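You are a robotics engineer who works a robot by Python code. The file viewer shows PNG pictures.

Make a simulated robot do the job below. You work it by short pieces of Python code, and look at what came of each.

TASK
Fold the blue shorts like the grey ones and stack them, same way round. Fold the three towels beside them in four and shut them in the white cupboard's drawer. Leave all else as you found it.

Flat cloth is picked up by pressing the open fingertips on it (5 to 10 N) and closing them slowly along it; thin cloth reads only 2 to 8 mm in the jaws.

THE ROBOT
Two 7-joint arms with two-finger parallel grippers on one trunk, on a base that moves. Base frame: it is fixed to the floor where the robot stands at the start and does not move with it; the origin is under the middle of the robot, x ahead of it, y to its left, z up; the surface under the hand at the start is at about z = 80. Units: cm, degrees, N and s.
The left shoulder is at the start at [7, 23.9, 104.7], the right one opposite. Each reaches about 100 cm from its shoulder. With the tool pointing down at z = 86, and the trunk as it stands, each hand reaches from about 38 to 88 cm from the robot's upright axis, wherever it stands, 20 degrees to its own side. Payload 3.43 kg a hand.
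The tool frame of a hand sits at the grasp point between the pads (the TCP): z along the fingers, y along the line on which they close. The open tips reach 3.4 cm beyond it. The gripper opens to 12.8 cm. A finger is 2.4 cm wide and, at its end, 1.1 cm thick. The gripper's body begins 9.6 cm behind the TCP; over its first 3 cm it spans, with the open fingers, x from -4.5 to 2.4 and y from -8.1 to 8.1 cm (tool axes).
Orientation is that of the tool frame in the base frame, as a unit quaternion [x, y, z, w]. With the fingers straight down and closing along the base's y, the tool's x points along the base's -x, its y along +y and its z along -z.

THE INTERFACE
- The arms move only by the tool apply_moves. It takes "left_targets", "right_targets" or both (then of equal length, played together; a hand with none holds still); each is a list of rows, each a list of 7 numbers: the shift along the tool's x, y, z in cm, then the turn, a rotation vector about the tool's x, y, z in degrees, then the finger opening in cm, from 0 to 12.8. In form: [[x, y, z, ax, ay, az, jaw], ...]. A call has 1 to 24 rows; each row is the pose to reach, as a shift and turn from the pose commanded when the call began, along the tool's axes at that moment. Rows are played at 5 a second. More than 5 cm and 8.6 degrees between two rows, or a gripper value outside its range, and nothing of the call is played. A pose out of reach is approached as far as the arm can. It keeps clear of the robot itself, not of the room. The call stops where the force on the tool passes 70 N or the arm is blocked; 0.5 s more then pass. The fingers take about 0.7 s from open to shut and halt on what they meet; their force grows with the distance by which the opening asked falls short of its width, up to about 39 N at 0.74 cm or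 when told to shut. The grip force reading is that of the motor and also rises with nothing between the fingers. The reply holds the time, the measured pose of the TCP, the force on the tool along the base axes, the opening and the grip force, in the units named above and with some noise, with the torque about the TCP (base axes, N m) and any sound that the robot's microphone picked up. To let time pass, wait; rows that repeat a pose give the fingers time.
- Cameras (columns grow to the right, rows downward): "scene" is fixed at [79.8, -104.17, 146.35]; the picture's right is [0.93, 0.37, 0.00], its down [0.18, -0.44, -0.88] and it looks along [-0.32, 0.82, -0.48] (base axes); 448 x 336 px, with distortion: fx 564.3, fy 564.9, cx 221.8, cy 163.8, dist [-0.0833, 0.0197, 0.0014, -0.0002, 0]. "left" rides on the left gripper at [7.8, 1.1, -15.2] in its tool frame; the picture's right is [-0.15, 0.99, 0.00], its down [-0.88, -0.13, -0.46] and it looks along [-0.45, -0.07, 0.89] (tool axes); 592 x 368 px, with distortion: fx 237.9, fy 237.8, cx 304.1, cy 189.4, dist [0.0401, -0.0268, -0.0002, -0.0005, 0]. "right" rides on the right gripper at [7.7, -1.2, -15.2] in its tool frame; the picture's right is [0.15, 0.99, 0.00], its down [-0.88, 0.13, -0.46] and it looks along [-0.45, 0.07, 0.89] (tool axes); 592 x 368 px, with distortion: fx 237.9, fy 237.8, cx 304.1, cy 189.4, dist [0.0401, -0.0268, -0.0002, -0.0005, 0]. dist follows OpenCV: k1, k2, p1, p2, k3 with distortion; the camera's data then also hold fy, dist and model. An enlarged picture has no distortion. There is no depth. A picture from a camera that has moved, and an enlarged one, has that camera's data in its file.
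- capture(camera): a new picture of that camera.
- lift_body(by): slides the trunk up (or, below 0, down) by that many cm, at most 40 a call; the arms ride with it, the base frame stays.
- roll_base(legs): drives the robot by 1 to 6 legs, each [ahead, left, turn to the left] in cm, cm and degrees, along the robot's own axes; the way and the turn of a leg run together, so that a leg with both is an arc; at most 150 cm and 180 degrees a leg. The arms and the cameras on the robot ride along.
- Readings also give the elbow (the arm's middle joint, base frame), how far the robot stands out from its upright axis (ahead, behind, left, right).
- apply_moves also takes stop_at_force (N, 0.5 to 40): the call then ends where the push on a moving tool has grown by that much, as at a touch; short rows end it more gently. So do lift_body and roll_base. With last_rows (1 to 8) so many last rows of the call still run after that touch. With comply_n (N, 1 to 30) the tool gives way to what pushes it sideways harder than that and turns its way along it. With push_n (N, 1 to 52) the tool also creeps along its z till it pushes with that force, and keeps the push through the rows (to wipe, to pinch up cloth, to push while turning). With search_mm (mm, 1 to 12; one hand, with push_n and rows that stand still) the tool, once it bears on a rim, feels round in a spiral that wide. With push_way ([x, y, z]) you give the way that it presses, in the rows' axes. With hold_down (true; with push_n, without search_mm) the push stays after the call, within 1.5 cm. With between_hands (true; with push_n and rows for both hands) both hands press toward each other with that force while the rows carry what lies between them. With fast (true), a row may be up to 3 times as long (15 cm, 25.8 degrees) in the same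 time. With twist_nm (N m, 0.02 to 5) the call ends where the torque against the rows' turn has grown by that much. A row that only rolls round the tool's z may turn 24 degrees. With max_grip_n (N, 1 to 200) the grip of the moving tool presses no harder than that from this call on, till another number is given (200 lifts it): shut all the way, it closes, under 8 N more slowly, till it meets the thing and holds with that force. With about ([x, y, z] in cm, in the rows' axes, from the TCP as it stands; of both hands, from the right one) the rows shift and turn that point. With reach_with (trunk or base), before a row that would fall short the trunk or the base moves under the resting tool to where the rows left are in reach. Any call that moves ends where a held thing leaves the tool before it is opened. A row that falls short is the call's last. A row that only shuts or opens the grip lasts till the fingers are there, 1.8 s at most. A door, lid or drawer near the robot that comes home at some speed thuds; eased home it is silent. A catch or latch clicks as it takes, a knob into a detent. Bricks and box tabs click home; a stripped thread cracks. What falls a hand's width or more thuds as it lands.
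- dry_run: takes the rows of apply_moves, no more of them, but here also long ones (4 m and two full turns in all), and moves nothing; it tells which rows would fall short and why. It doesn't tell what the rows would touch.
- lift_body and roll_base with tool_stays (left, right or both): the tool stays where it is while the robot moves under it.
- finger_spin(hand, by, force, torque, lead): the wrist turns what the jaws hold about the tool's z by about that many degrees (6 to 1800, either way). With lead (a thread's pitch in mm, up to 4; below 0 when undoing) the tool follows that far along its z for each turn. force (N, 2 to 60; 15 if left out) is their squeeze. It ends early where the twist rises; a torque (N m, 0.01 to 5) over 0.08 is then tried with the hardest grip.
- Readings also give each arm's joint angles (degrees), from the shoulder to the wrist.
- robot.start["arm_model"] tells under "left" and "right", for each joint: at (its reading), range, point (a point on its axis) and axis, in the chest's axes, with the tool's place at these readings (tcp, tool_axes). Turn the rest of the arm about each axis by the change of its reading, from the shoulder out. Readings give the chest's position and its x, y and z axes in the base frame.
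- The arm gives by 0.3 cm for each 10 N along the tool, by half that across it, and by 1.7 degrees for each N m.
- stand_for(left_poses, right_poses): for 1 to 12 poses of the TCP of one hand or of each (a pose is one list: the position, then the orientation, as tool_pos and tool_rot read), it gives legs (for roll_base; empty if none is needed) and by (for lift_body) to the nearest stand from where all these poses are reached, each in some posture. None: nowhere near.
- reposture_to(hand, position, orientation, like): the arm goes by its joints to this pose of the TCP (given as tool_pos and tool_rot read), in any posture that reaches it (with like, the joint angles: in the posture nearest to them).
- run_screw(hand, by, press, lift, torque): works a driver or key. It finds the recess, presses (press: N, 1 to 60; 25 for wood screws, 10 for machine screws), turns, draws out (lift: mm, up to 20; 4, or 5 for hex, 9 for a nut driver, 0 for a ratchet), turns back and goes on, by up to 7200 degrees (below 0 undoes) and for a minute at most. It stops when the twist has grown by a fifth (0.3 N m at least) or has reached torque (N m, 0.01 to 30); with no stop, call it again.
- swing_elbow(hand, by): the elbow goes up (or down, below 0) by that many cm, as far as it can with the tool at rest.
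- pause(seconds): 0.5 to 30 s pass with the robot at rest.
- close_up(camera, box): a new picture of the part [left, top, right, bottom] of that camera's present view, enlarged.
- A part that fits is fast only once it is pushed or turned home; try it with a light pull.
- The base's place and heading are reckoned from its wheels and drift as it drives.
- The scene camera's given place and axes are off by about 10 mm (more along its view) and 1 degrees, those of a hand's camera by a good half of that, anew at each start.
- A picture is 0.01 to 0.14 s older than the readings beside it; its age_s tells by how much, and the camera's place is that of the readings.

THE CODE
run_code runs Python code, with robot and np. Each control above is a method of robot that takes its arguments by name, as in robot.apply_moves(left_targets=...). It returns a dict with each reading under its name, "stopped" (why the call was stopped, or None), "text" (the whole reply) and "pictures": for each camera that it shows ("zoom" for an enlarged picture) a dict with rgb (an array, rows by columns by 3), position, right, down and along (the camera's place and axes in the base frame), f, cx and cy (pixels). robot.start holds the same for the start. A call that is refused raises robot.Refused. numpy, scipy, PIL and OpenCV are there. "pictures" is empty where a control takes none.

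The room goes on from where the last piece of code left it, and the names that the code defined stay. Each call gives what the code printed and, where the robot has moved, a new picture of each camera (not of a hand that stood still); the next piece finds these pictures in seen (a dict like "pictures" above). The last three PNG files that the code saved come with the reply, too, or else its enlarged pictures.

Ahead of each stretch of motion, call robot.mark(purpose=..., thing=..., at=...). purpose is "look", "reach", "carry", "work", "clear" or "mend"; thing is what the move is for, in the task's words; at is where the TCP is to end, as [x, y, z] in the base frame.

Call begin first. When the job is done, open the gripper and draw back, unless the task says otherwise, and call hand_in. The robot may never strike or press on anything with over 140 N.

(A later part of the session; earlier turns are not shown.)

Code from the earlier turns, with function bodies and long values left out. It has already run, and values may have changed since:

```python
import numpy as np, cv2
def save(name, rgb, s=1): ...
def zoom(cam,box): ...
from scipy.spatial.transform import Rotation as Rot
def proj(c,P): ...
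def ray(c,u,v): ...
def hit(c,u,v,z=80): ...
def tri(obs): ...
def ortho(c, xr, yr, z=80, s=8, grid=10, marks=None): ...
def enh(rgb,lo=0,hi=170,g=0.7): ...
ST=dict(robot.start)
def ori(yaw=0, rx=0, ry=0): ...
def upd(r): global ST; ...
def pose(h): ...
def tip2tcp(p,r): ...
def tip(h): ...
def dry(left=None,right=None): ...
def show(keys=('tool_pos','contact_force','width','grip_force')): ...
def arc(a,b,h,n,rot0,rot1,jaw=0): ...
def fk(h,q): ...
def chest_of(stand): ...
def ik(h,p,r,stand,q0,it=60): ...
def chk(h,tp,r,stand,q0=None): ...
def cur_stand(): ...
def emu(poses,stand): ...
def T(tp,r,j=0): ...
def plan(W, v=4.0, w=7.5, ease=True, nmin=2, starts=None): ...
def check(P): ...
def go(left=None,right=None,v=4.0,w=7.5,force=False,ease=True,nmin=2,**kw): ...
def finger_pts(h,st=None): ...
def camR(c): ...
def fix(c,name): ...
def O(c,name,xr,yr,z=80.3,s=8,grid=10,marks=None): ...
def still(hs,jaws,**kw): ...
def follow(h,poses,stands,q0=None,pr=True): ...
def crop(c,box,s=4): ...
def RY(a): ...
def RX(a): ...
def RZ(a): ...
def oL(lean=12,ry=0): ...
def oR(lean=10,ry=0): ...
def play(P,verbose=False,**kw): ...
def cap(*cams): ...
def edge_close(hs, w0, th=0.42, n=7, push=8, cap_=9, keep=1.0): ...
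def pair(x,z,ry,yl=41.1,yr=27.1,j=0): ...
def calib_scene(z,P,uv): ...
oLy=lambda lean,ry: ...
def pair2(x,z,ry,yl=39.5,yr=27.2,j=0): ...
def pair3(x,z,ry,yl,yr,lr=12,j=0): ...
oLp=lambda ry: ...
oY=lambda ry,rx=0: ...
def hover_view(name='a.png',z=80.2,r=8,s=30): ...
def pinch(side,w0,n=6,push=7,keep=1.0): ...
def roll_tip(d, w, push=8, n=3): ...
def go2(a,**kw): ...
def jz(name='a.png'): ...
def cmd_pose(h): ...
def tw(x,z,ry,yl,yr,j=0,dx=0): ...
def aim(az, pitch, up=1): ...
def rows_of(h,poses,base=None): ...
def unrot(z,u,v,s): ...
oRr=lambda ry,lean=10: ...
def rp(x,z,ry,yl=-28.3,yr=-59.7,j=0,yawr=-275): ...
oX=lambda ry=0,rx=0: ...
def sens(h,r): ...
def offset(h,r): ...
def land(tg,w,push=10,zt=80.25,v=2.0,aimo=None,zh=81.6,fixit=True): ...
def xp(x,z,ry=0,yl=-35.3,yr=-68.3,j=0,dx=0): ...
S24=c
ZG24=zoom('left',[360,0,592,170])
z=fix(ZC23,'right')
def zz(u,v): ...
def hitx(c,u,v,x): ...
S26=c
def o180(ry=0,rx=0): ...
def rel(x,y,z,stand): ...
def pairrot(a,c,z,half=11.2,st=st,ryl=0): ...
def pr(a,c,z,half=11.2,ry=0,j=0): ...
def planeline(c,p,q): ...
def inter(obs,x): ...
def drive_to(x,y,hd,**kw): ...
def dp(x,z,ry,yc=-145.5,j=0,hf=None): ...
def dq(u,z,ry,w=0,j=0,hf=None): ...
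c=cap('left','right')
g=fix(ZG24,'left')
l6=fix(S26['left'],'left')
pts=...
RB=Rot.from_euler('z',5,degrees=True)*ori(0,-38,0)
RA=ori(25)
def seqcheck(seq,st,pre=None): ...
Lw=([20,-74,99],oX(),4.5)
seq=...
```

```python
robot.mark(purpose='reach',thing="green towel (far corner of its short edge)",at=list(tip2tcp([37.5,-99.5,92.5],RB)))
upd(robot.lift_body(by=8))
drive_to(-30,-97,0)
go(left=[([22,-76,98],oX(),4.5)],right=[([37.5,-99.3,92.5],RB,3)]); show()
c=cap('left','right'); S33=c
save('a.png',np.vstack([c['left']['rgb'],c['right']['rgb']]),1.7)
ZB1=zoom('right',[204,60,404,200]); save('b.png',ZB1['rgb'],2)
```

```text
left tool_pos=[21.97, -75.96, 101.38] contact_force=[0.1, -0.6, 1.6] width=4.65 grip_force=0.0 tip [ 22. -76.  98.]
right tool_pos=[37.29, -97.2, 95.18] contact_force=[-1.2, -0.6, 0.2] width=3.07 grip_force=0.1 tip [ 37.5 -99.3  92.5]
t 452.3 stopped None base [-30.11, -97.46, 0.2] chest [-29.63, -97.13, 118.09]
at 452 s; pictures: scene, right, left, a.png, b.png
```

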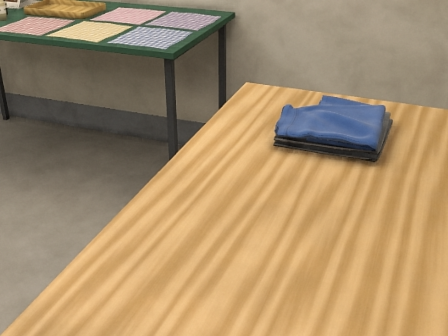

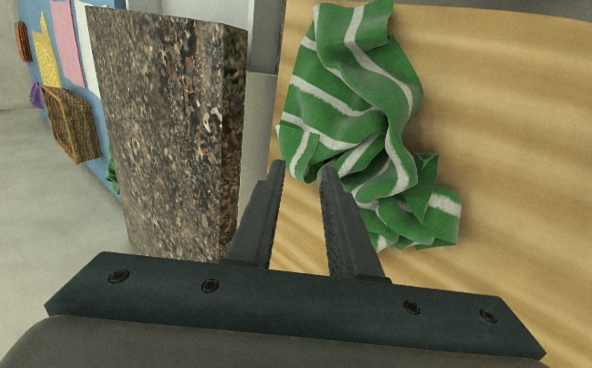

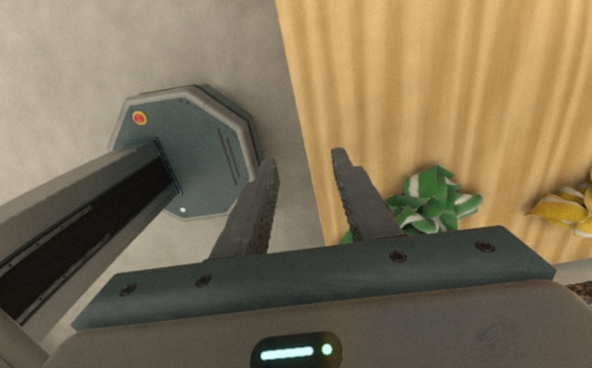

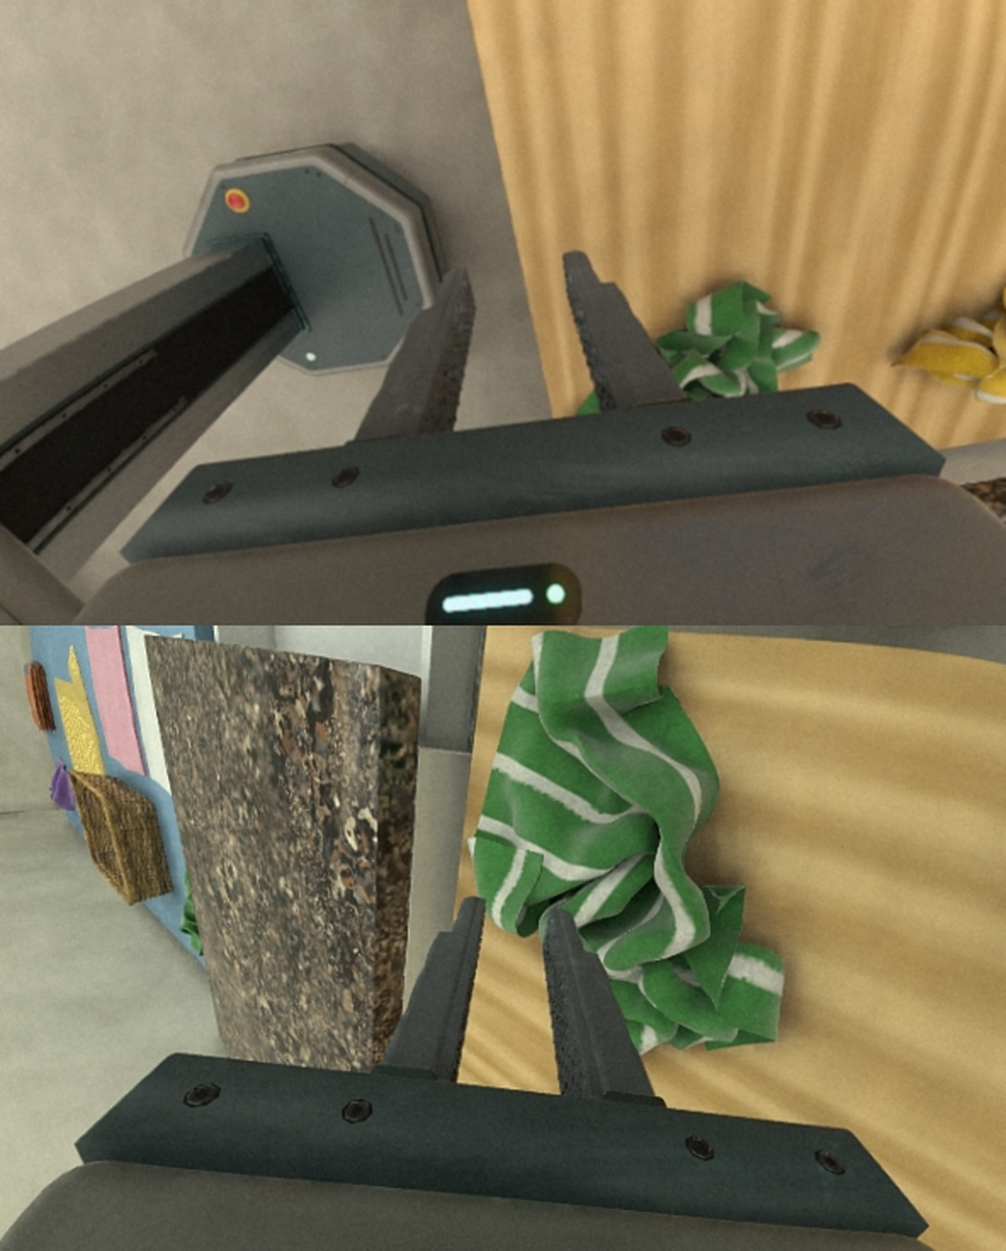

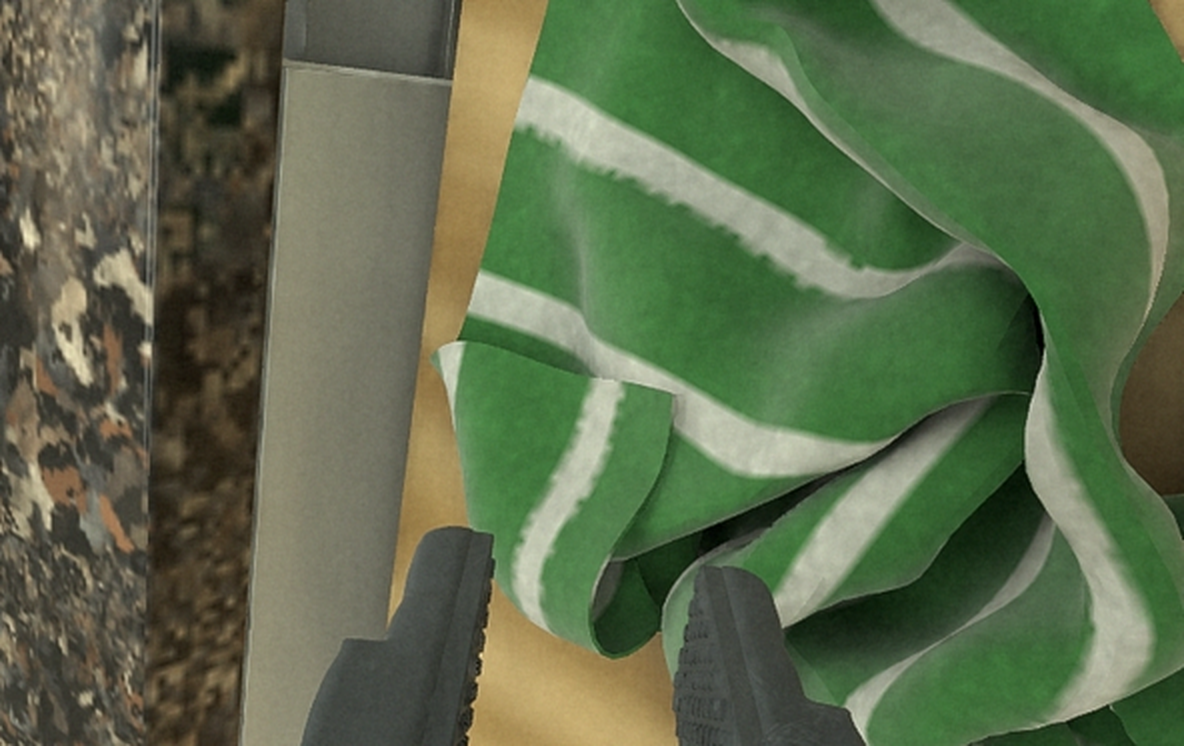

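```python
b1=fix(ZB1,'right')
print('B corner',tri([(b1,672/2,393/2),(g,572/2,428/2),(z,*zz(335,578))]))
print('stripe6',tri([(b1,433/2,357/2),(g,575/2,635/2),(z,*zz(378,495))]))
print('stripe7 end',tri([(b1,607/2,380/2),(g,569/2,487/2)]))
def curve3d(cA,ptsA,cB,ptsB):
    # for each point in A find the best match on polyline B
    B=np.array(ptsB,float); tt=np.linspace(0,len(B)-1,200); Bi=np.c_[np.interp(tt,np.arange(len(B)),B[:,0]),np.interp(tt,np.arange(len(B)),B[:,1])]
    out=[]
    for p in ptsA:
        best=min((tri([(cA,p[0]/2,p[1]/2),(cB,q[0]/2,q[1]/2)]) for q in Bi),key=lambda t:t[1][0])
        out.append(best[0]); print(p,best[0].round(1),best[1])
    return np.array(out)
print('long edge'); e=curve3d(b1,[(669,440),(655,490),(625,535),(600,585)],g,[(572,428),(630,413),(700,404),(760,397),(795,383)])
print('plateau ridge'); e=curve3d(b1,[(640,550),(720,518),(800,485),(880,447)],g,[(692,400),(668,352),(630,303),(590,250),(545,200)])
save('a.png',O(ZB1,'right',(30,48),(-114,-94),z=84.3,s=45,grid=2))
```

```text
B corner (array([  36.06605263, -104.8048014 ,   83.68478013]), [0.84, 0.26, 0.63])
stripe6 (array([  38.07436053, -112.71226576,   82.86116921]), [0.83, 0.19, 0.68])
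stripe7 end (array([  37.76313694, -107.56455958,   81.22378017]), [0.01, 0.01])
long edge
(669, 440) [  38.5 -105.3   81.3] [0.0, 0.0]
(655, 490) [  39.7 -105.2   81.7] [0.0, 0.0]
(625, 535) [  40.6 -105.    82.8] [0.0, 0.0]
(600, 585) [  41.8 -104.9   83.4] [0.0, 0.0]
plateau ridge
(640, 550) [  41.2 -105.    81.7] [0.06, 0.06]
(720, 518) [  39.4 -102.9   82.2] [0.0, 0.0]
(800, 485) [  37.8 -101.2   82.1] [0.0, 0.0]
(880, 447) [ 36.3 -99.7  82.3] [0.01, 0.01]
at 452 s; pictures: a.png
```

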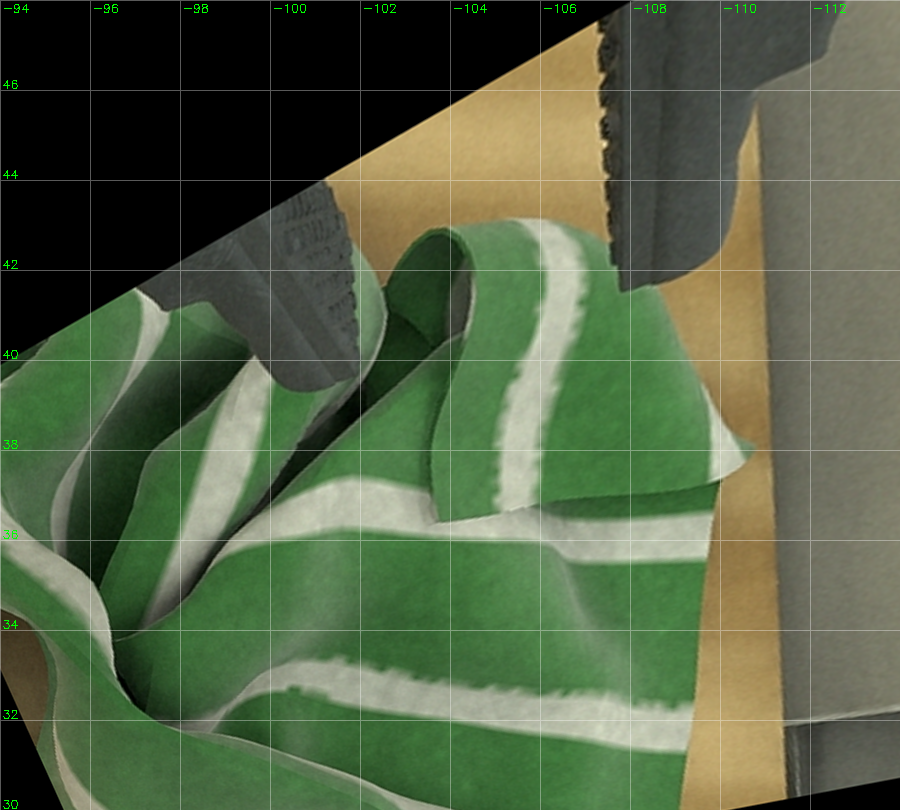

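```python
r33=fix(S33['right'],'right'); l4=fix(S24['left'],'left')
ZA1=zoom('right',[290,0,430,90]); save('a.png',ZA1['rgb'],2)
ZC1=zoom('right',[180,0,320,90]); save('b.png',ZC1['rgb'],2)
print('B same stand',tri([(g,572/2,428/2),(l6,1082/2,200/2)]))
print('s6 same stand',tri([(g,575/2,635/2),(l6,1073/2,328/2)]))
print('A same stand',tri([(g,137/2,412/2),(l6,795/2,188/2)]))
```

```text
B same stand (array([  37.0070722 , -105.33311315,   81.91588904]), [0.03, 0.03])
s6 same stand (array([  38.53499193, -113.12415824,   81.99172819]), [0.04, 0.04])
A same stand (array([  21.92845902, -102.63247156,   80.79410666]), [0.01, 0.01])
at 452 s; pictures: a.png, b.png
```

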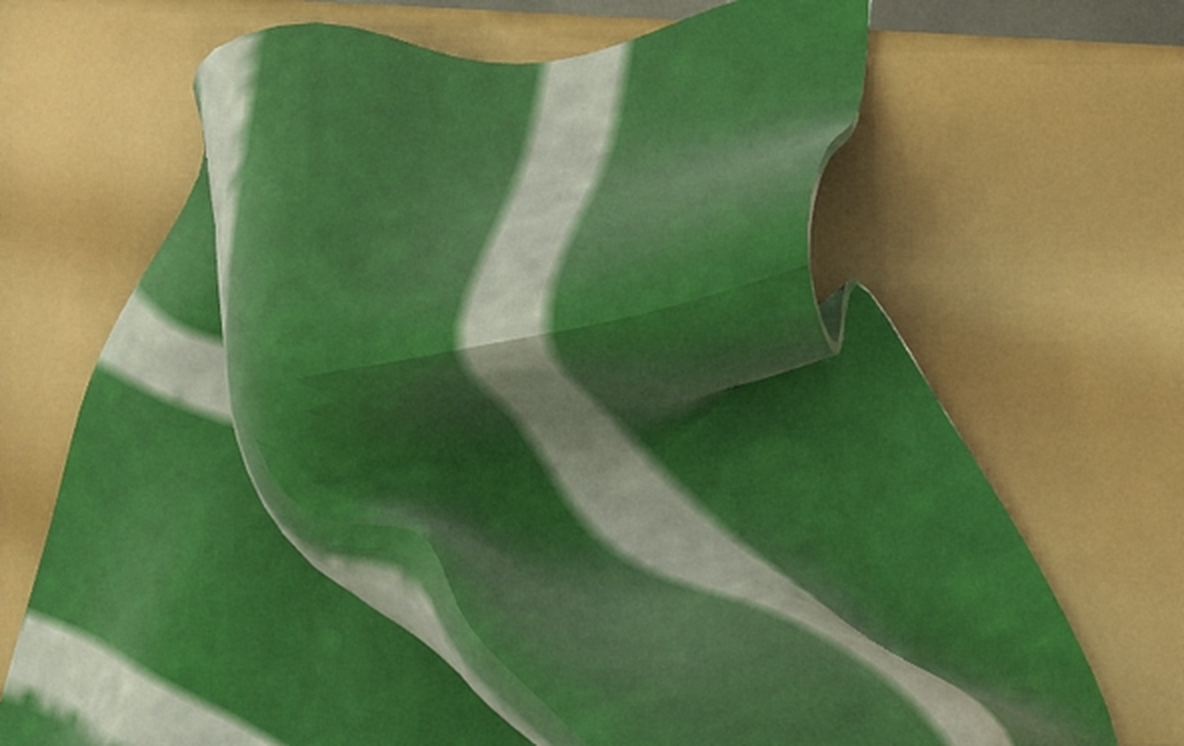

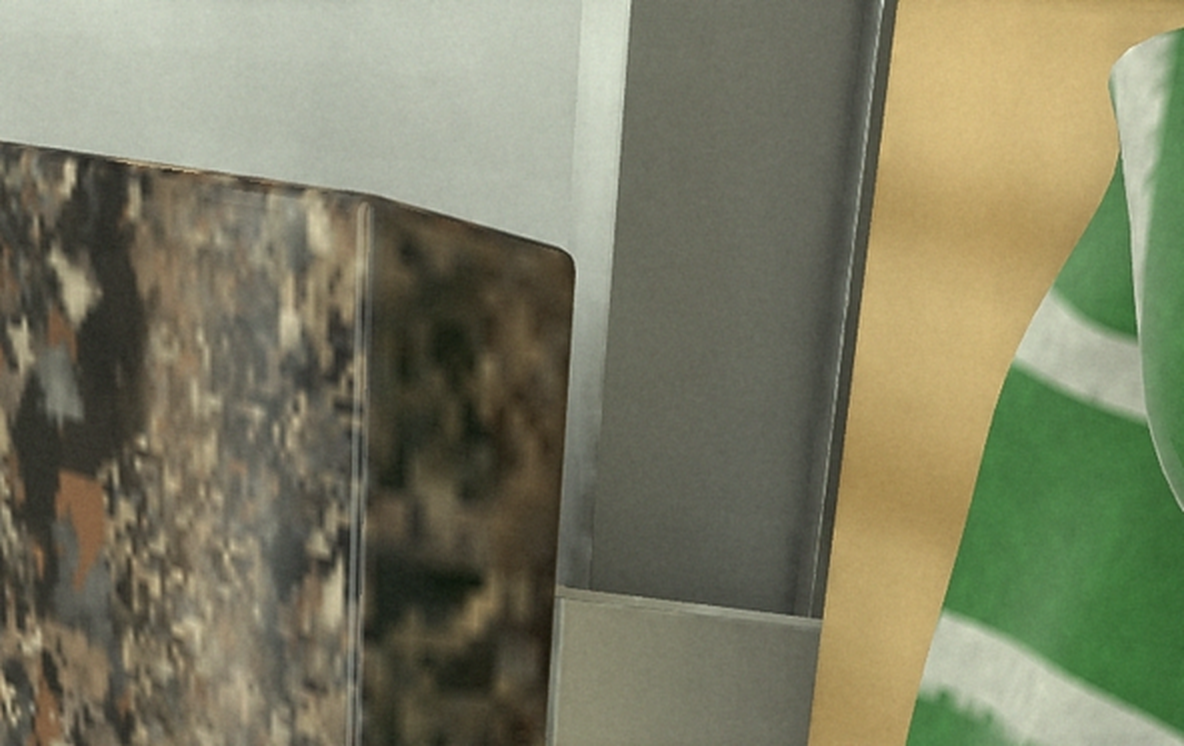

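```python
print('B now',hit(b1,672/2,393/2,81.9),'s6',hit(b1,433/2,357/2,82.0))
RB=Rot.from_euler('z',2,degrees=True)*ori(0,-42,0)
def tip_from_pad(P,R_,w,side):  # side: sign of tool y of that finger
    return np.array(P,float)-side*w/2*R_.apply([0,1,0])
print(RB.apply([0,1,0]))
go(right=[(tip_from_pad([40.0,-102.6,85.0],RB,2.4,1),RB,2.4)],v=2.5); show()
ZB2=zoom('right',[234,100,374,190]); save('b.png',ZB2['rgb'],2); S34=cap('right'); save('a.png',S34['right']['rgb'],2)
```

```text
B now [  37.18357988 -105.21675939   81.9       ] s6 [  38.90909803 -112.74097548   82.        ]
[-0.02593538  0.74269212 -0.66913061]
left tool_pos=[21.96, -75.93, 101.38] contact_force=[0.1, -0.9, 1.5] width=4.65 grip_force=0.1 tip [ 22.  -75.9  98. ]
right tool_pos=[40.0, -101.18, 88.37] contact_force=[-0.7, -0.1, 0.2] width=2.47 grip_force=0.0 tip [  40.1 -103.5   85.8]
t 453.8 stopped None base [-30.11, -97.46, 0.2] chest [-29.63, -97.13, 118.09]
at 454 s; pictures: scene, right, b.png, a.png
```

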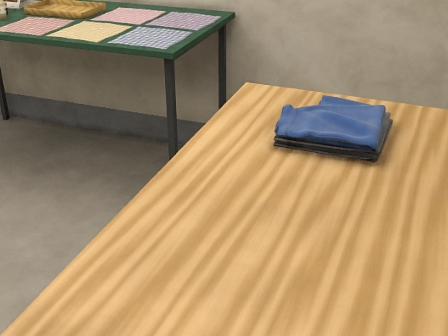

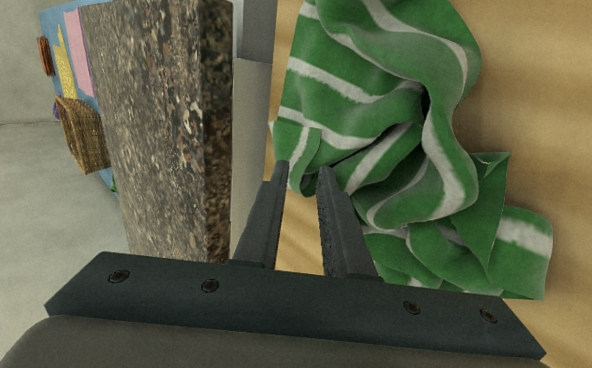

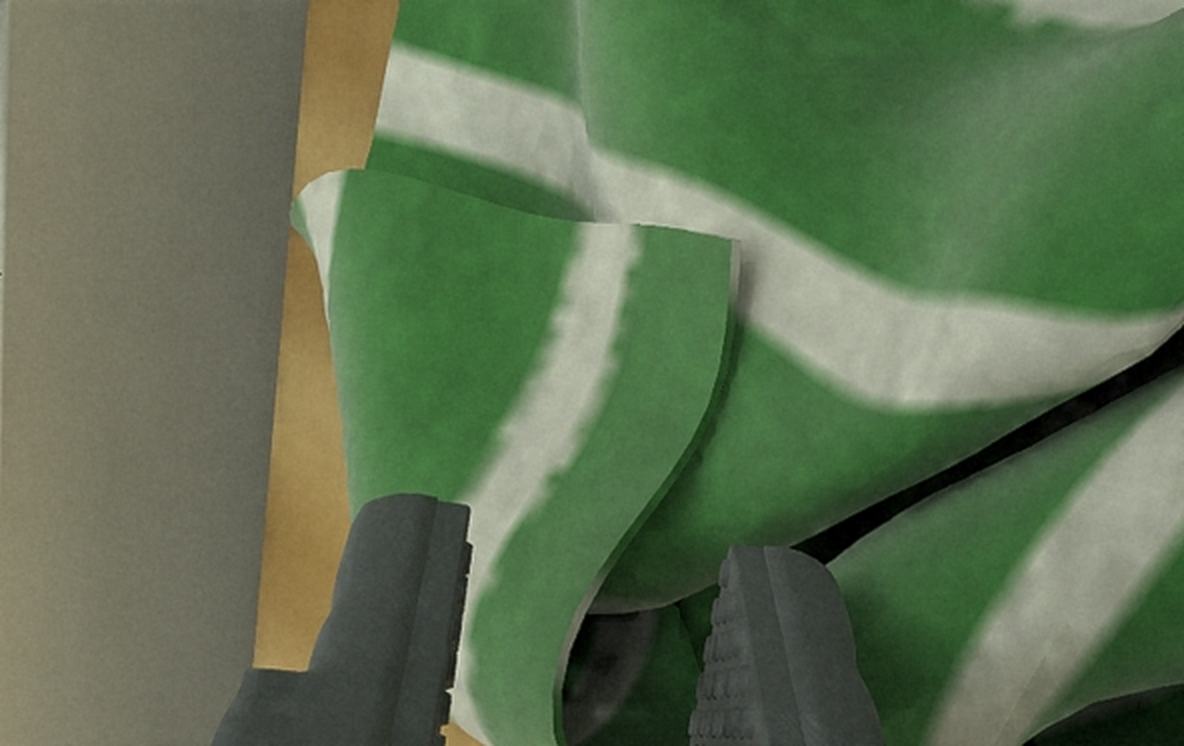

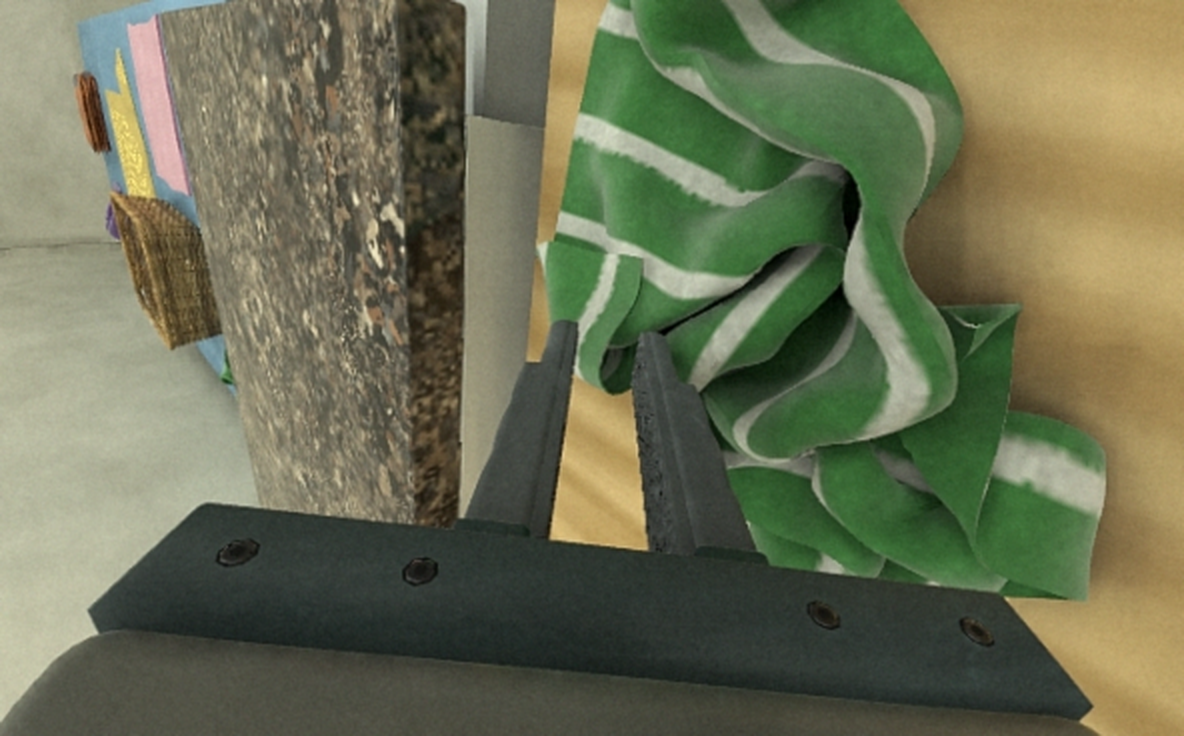

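```python
b2=fix(ZB2,'right')
print('B corner',tri([(b1,672/2,393/2),(b2,733/2,240/2)]))
print('s7 end',tri([(b1,590/2,378/2),(b2,580/2,223/2)]),tri([(b1,625/2,382/2),(b2,638/2,225/2)]))
print('long edge'); e=curve3d(b2,[(722,360),(695,440),(650,505),(600,572),(566,640)],g,[(572,428),(630,413),(700,404),(760,397),(795,383)])
print('plateau ridge'); e=curve3d(b2,[(680,600),(800,545),(950,462)],g,[(692,400),(668,352),(630,303),(590,250),(545,200)])
print(tip('right'),finger_pts('right'))
print([ (proj(b2,p)*2).round() for p in finger_pts('right')])
```

```text
B corner (array([  36.40652126, -103.77016888,   84.26171178]), [0.01, 0.01])
s7 end (array([  37.27223783, -106.85991898,   82.9524673 ]), [0.04, 0.04]) (array([  36.71756654, -105.22881815,   83.93776954]), [0.01, 0.01])
long edge
(722, 360) [  38.3 -105.1   82.1] [0.0, 0.0]
(695, 440) [  39.2 -105.    82.4] [0.0, 0.0]
(650, 505) [  39.9 -104.9   83.2] [0.01, 0.01]
(600, 572) [  40.5 -104.8   84. ] [0.01, 0.01]
(566, 640) [  41.2 -104.7   84.4] [0.01, 0.01]
plateau ridge
(680, 600) [  41.3 -105.1   81.8] [0.15, 0.15]
(800, 545) [  40.  -103.6   82. ] [0.0, 0.0]
(950, 462) [  38.3 -101.8   82.3] [0.01, 0.01]
[  40.08203015 -103.45752013   85.84687236] [[  41.31733648 -104.32781011   86.67260755]
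 [  41.34955318 -105.14348234   87.40992763]
 [  38.91906495 -104.41878507   86.67675587]
 [  38.95128165 -105.2344573    87.41407595]
 [  41.24499535 -102.49625519   85.01698884]
 [  41.21277865 -101.68058296   84.27966876]
 [  38.84672382 -102.58723015   85.02113716]
 [  38.81450712 -101.77155792   84.28381708]]
[array([443., 712.]), array([335., 697.]), array([472., 491.]), array([359., 475.]), array([681., 745.]), array([786., 760.]), array([724., 528.]), array([834., 545.])]
at 454 s; pictures: none, as the robot has not moved
```

```python
go(right=[(tip_from_pad([39.8,-103.0,83.2],RB,4.6,1),RB,4.6),(tip_from_pad([39.7,-103.8,81.2],RB,4.6,1),RB,4.6)],v=1.2); show()
ZB3=zoom('right',[244,100,384,190]); save('b.png',ZB3['rgb'],2)
```

```text
left tool_pos=[21.96, -75.93, 101.38] contact_force=[0.2, -0.8, 1.3] width=4.65 grip_force=0.0 tip [ 22.  -75.9  98. ]
right tool_pos=[39.69, -103.19, 85.25] contact_force=[-0.6, -0.3, 0.6] width=4.58 grip_force=0.0 tip [  39.8 -105.5   82.7]
t 455.3 stopped None base [-30.11, -97.46, 0.2] chest [-29.63, -97.14, 118.09]
at 456 s; pictures: scene, right, b.png
```

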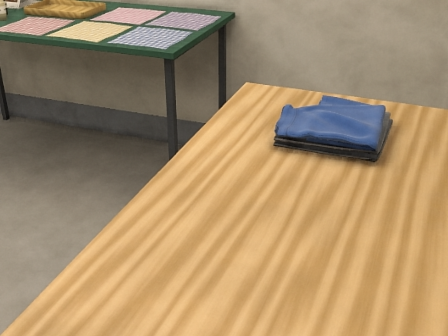

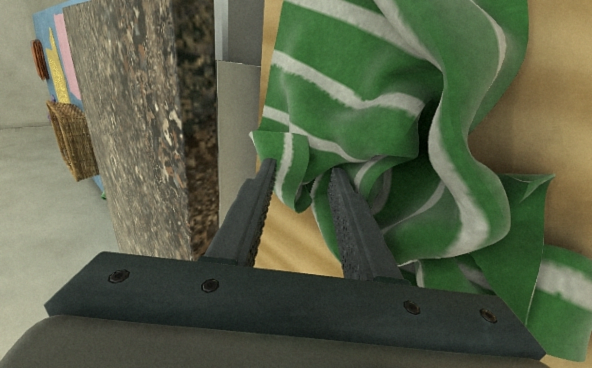

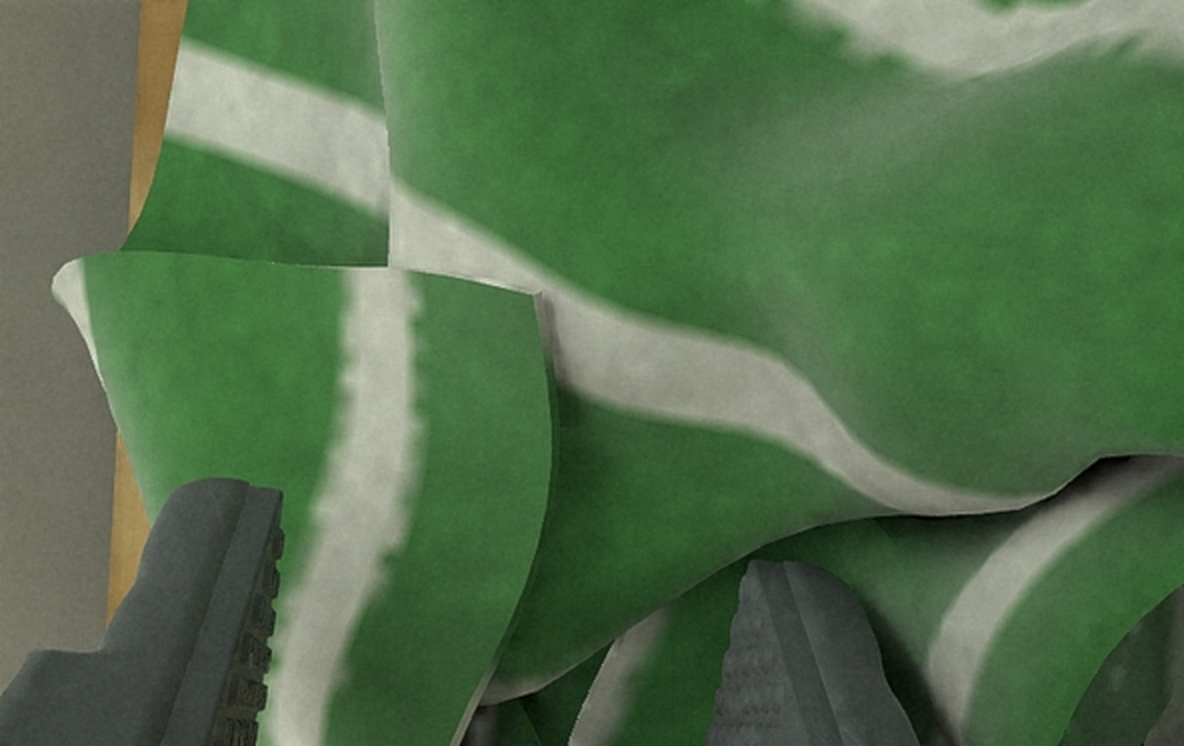

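```python
b3=fix(ZB3,'right')
for zz_ in(82,82.5,83,83.5): print(zz_,hit(b3,537/2,294/2,zz_).round(1),hit(b3,550/2,470/2,zz_).round(1),hit(b3,515/2,615/2,zz_).round(1),'ridge',hit(b3,750/2,553/2,zz_).round(1))
robot.mark(purpose='reach',thing="green towel (far corner of its short edge)",at=list(tip2tcp([38.5,-106.8,83],RB)))
go(right=[(tip_from_pad([39.6,-102.8,82.8],RB,4.6,1),RB,4.6),(tip_from_pad([38.6,-103.4,84.0],RB,4.6,1),RB,4.6)],v=1.2); show()
ZB4=zoom('right',[244,100,384,190]); save('b.png',ZB4['rgb'],2); print(ST['right_elbow'])
```

```text
82 [  36.7 -106.3   82. ] [  38.4 -105.7   82. ] [  40.  -105.8   82. ] ridge [  38.2 -103.2   82. ]
82.5 [  36.6 -105.9   82.5] [  38.1 -105.3   82.5] [  39.7 -105.4   82.5] ridge [  38.  -102.9   82.5]
83 [  36.4 -105.5   83. ] [  37.9 -104.9   83. ] [  39.4 -105.    83. ] ridge [  37.8 -102.6   83. ]
83.5 [  36.2 -105.1   83.5] [  37.7 -104.6   83.5] [  39.2 -104.6   83.5] ridge [  37.6 -102.3   83.5]
left tool_pos=[21.97, -75.93, 101.37] contact_force=[0.0, -0.7, 1.4] width=4.65 grip_force=0.1 tip [ 22.  -75.9  98. ]
right tool_pos=[38.56, -102.89, 88.06] contact_force=[-0.5, -0.2, -0.2] width=4.58 grip_force=0.1 tip [  38.6 -105.2   85.5]
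t 458.1 stopped None base [-30.11, -97.46, 0.2] chest [-29.63, -97.14, 118.09]
[18.8, -112.1, 119.1]
at 458 s; pictures: scene, right, b.png
```

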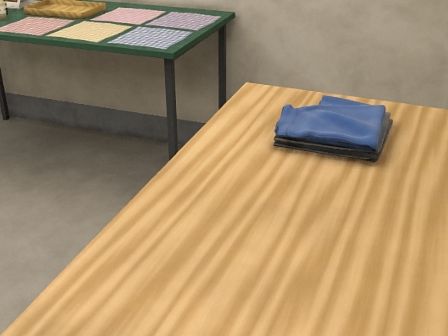

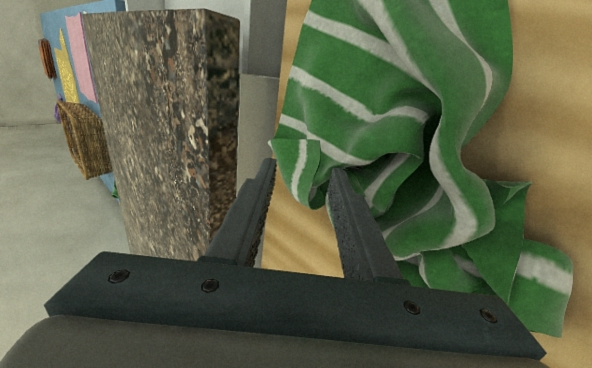

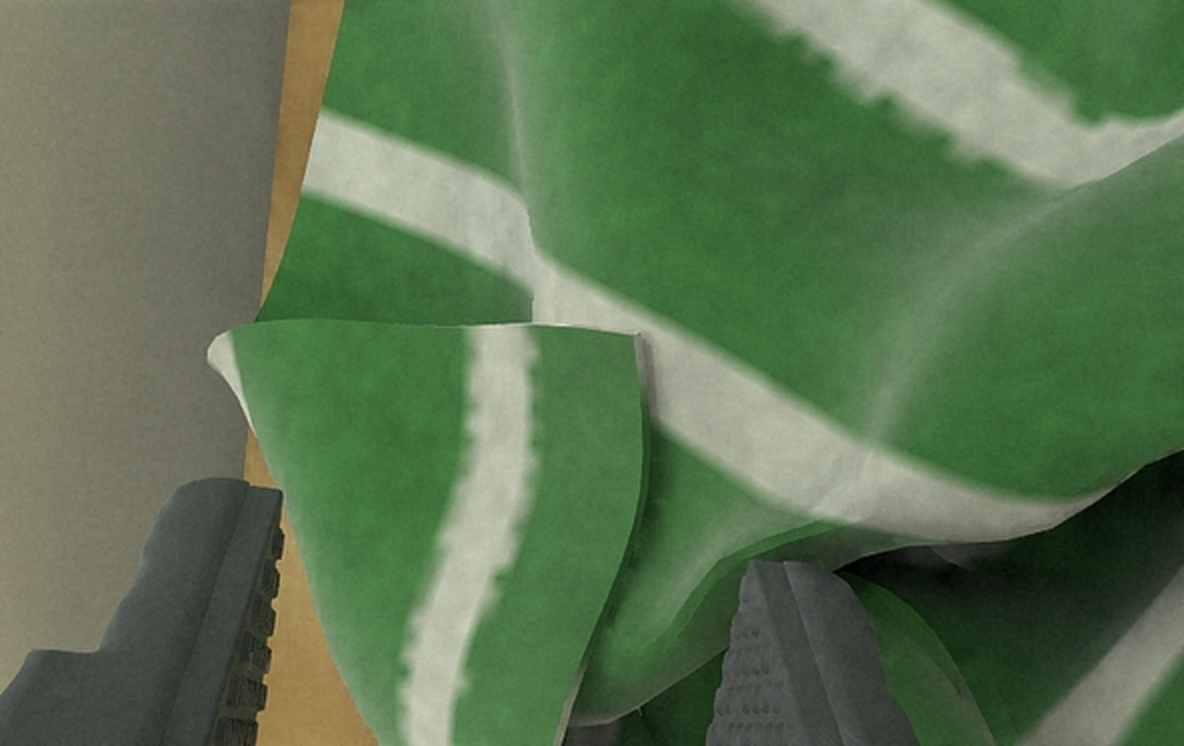

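```python
b4=fix(ZB4,'right')
print('corner',tri([(b3,537/2,294/2),(b4,637/2,335/2)]))
print('s7',tri([(b3,345/2,267/2),(b4,467/2,325/2)]),tri([(b3,413/2,270/2),(b4,535/2,325/2)]))
print('s6',tri([(b3,85/2,258/2),(b4,232/2,329/2)]))
print('main edge s5',tri([(b3,181/2,40/2),(b4,322/2,108/2)]),tri([(b3,165/2,133/2),(b4,302/2,190/2)]),tri([(b2,393/2,42/2),(b4,322/2,108/2)]),tri([(b1,482/2,270/2),(b4,322/2,108/2)]))
for zz_ in(82,83,84): print(zz_,hit(b4,637/2,335/2,zz_).round(1),hit(b4,640/2,500/2,zz_).round(1),hit(b4,600/2,620/2,zz_).round(1),'ridge',hit(b4,730/2,560/2,zz_).round(1))
```

```text
corner (array([  39.01559517, -111.78984537,   75.13581486]), [0.1, 0.1])
s7 (array([  38.57989287, -112.2272768 ,   78.62451854]), [0.01, 0.01]) (array([  38.15510441, -110.89558268,   78.76908901]), [0.03, 0.03])
s6 (array([  38.79851431, -113.78645873,   81.61876624]), [0.1, 0.1])
main edge s5 (array([  36.44188545, -115.52255927,   78.878042  ]), [0.06, 0.06]) (array([  37.7520434 , -115.8543324 ,   78.73137218]), [0.06, 0.06]) (array([  42.89309454, -139.22200501,   55.49095935]), [0.25, 0.25]) (array([  34.25281814, -106.61716031,   87.62252959]), [0.33, 0.33])
82 [  36.6 -106.8   82. ] [  38.3 -106.3   82. ] [  40.  -106.4   82. ] ridge [  38.5 -104.9   82. ]
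83 [  36.2 -106.1   83. ] [  37.9 -105.6   83. ] [  39.4 -105.7   83. ] ridge [  38.1 -104.3   83. ]
84 [  35.9 -105.4   84. ] [  37.5 -104.9   84. ] [  38.9 -105.    84. ] ridge [  37.6 -103.7   84. ]
at 458 s; pictures: none, as the robot has not moved
```

```python
go(right=[(tip_from_pad([38.8,-102.4,87.0],RB,4.6,1),RB,4.6)],v=2.5)
ZB5=zoom('right',[234,100,394,200])
go(right=[([39.3,-107.0,88.0],ori(0),4.6)],v=2.5); show()
ZB6=zoom('right',[224,70,384,170]); save('a.png',ZB5['rgb'],2); save('b.png',ZB6['rgb'],2)
```

```text
left tool_pos=[21.96, -75.96, 101.38] contact_force=[0.2, -0.3, 1.1] width=4.65 grip_force=0.0 tip [ 22. -76.  98.]
right tool_pos=[39.37, -107.04, 91.47] contact_force=[-1.0, 0.8, -0.1] width=4.58 grip_force=0.0 tip [  39.4 -107.    88.1]
t 461.5 stopped None base [-30.11, -97.46, 0.2] chest [-29.63, -97.24, 118.11]
at 461 s; pictures: scene, right, a.png, b.png
```

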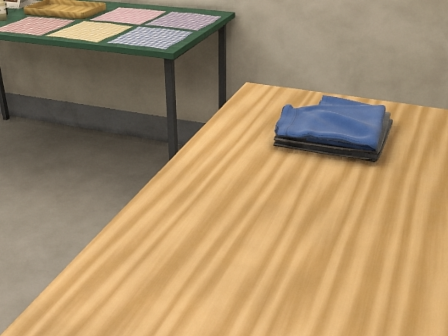

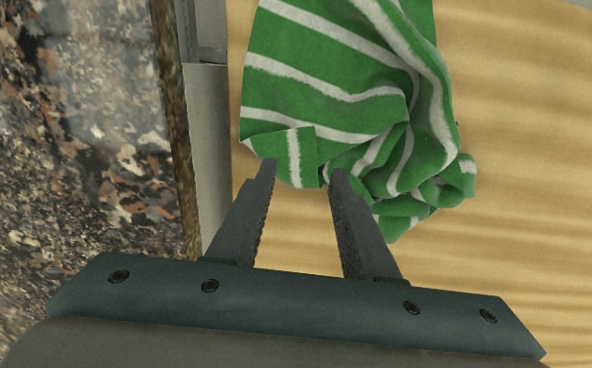

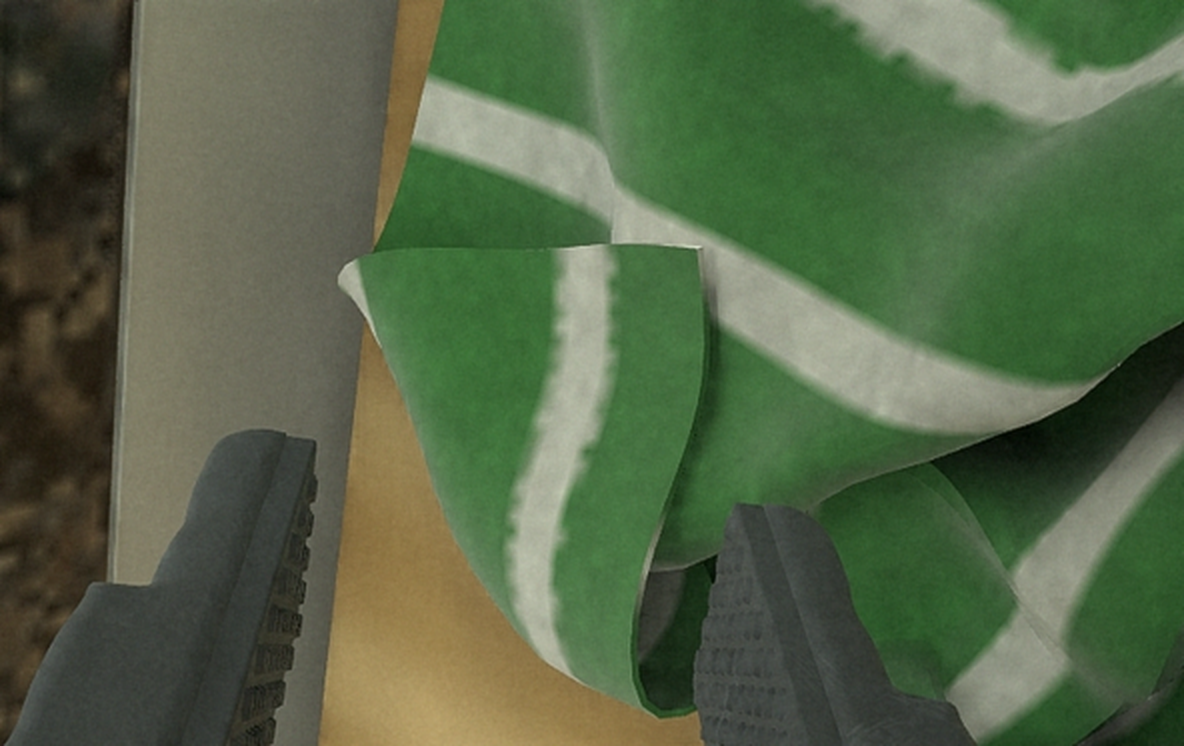

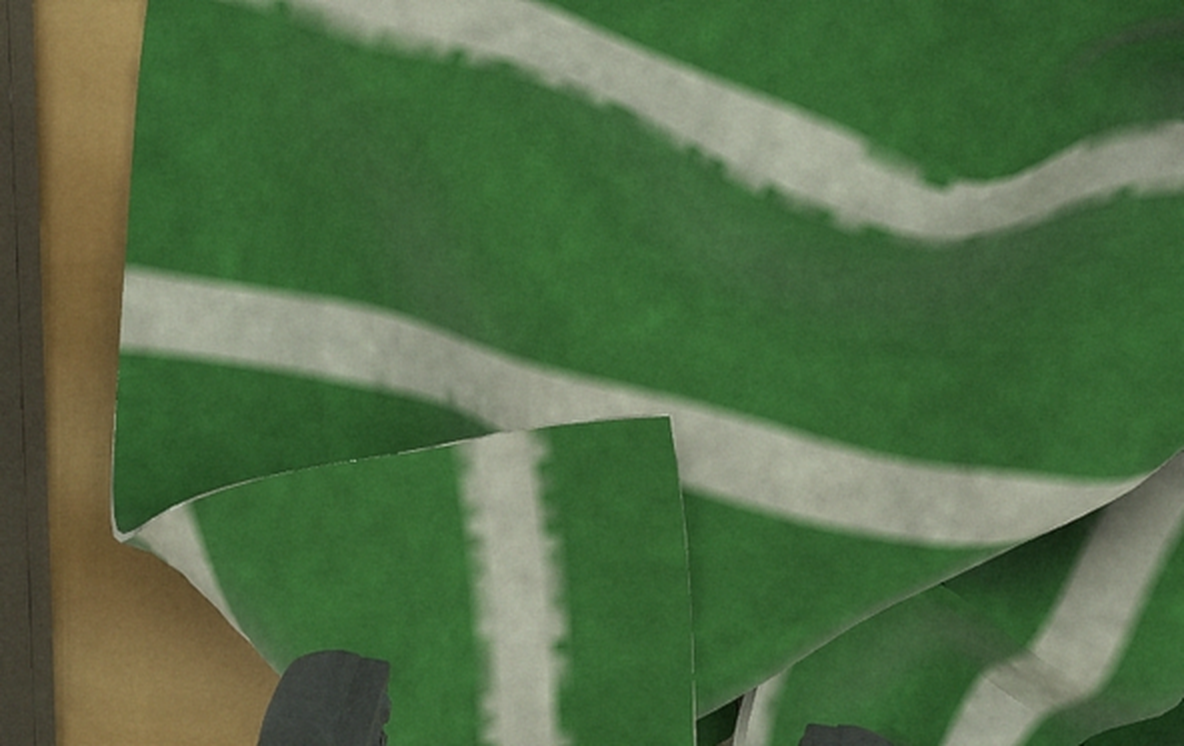

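```python
b5=fix(ZB5,'right'); b6=fix(ZB6,'right'); ZB7=zoom('right',[224,110,384,210]); b7=fix(ZB7,'right')
print('corner',tri([(b5,698/2,247/2),(b6,669/2,416/2)]))
print('s7',tri([(b5,556/2,248/2),(b6,460/2,442/2)]),tri([(b5,612/2,244/2),(b6,543/2,428/2)]))
print('s6',tri([(b5,358/2,257/2),(b6,190/2,502/2)]))
print('main edge s5',tri([(b5,430/2,74/2),(b6,126/2,265/2)]))
save('a.png',ZB7['rgb'],2)
save('b.png',O(ZB7,'right',(32,48),(-116,-98),z=83.5,s=45,grid=2))
```

```text
corner (array([  36.3282338 , -106.36855774,   82.82669771]), [0.02, 0.02])
s7 (array([  37.17876015, -109.03694383,   82.46512719]), [0.04, 0.04]) (array([  36.79220885, -107.97021502,   82.57943701]), [0.03, 0.03])
s6 (array([  38.35322691, -112.4532082 ,   83.02953369]), [0.03, 0.03])
main edge s5 (array([  35.92802321, -113.98351937,   80.37101536]), [0.04, 0.04])
at 461 s; pictures: a.png, b.png
```

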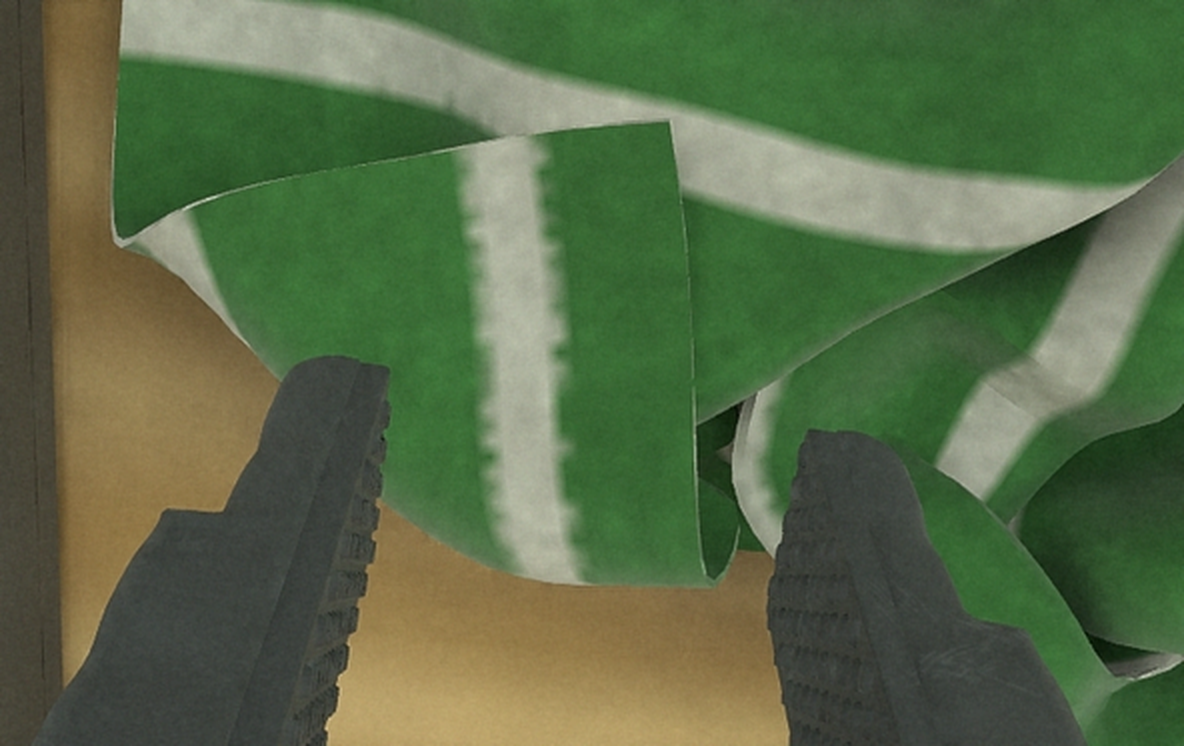

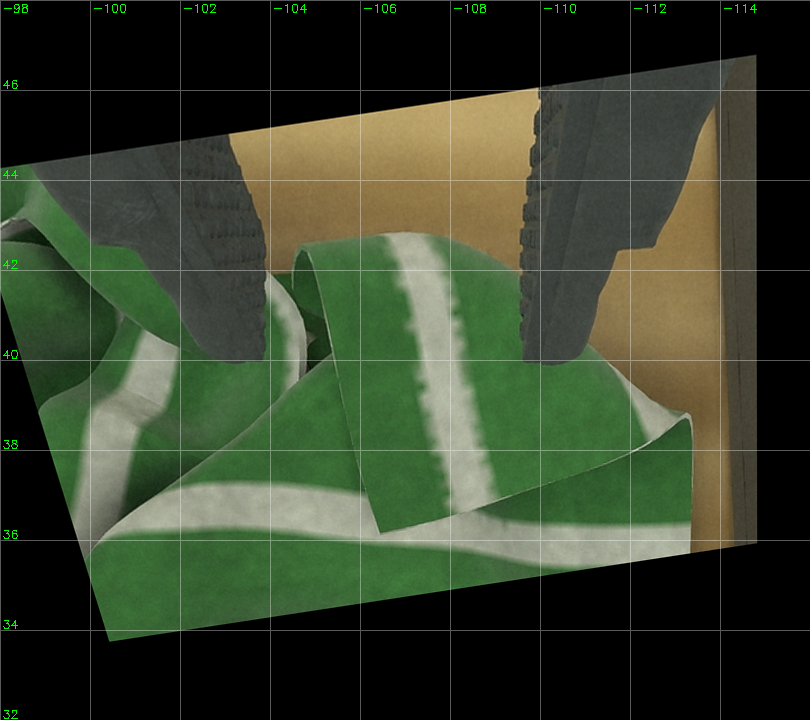

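```python
RBv=Rot.from_euler('z',17,degrees=True)*ori(0,2.3,0)
robot.mark(purpose='reach',thing="green towel (far corner of its short edge)",at=[38.5,-108.8,83.9])
land({'right':((38.5,-108.85),RBv)},4.2,zt=80.6,zh=84.0,v=2.5)
show(); ZB8=zoom('right',[224,100,384,200]); save('a.png',ZB8['rgb'],2)
```

```text
['left_mean force: [0.11, -0.53, 1.15]', 'right_mean force: [-0.96, 0.62, 0.13]']
['left_mean force: [0.11, -0.55, 1.1]', 'right_mean force: [-1.22, -0.47, 6.4]']
right F 6.3 offset 3.1 of 2.5 tip [  38.6  -108.82   80.44] slope 2.49
right F 9.1 offset 3.0 of 2.5 tip [  38.58 -108.82   80.4 ] slope 3.04
right F 9.6 offset 1.7 of 2.5 tip [  38.58 -108.82   80.38] slope 3.79
right F 9.6 offset 0.7 of 2.5 tip [  38.58 -108.82   80.38] slope 4.00
left tool_pos=[21.92, -75.97, 101.41] contact_force=[0.3, -0.4, 1.1] width=4.65 grip_force=0.1 tip [ 21.9 -76.   98. ]
right tool_pos=[38.63, -109.05, 83.77] contact_force=[-0.3, -0.1, 10.3] width=4.26 grip_force=0.1 tip [  38.6 -108.8   80.4]
t 469.4 stopped None base [-30.11, -97.46, 0.2] chest [-29.74, -97.25, 118.11]
at 469 s; pictures: scene, right, a.png
```

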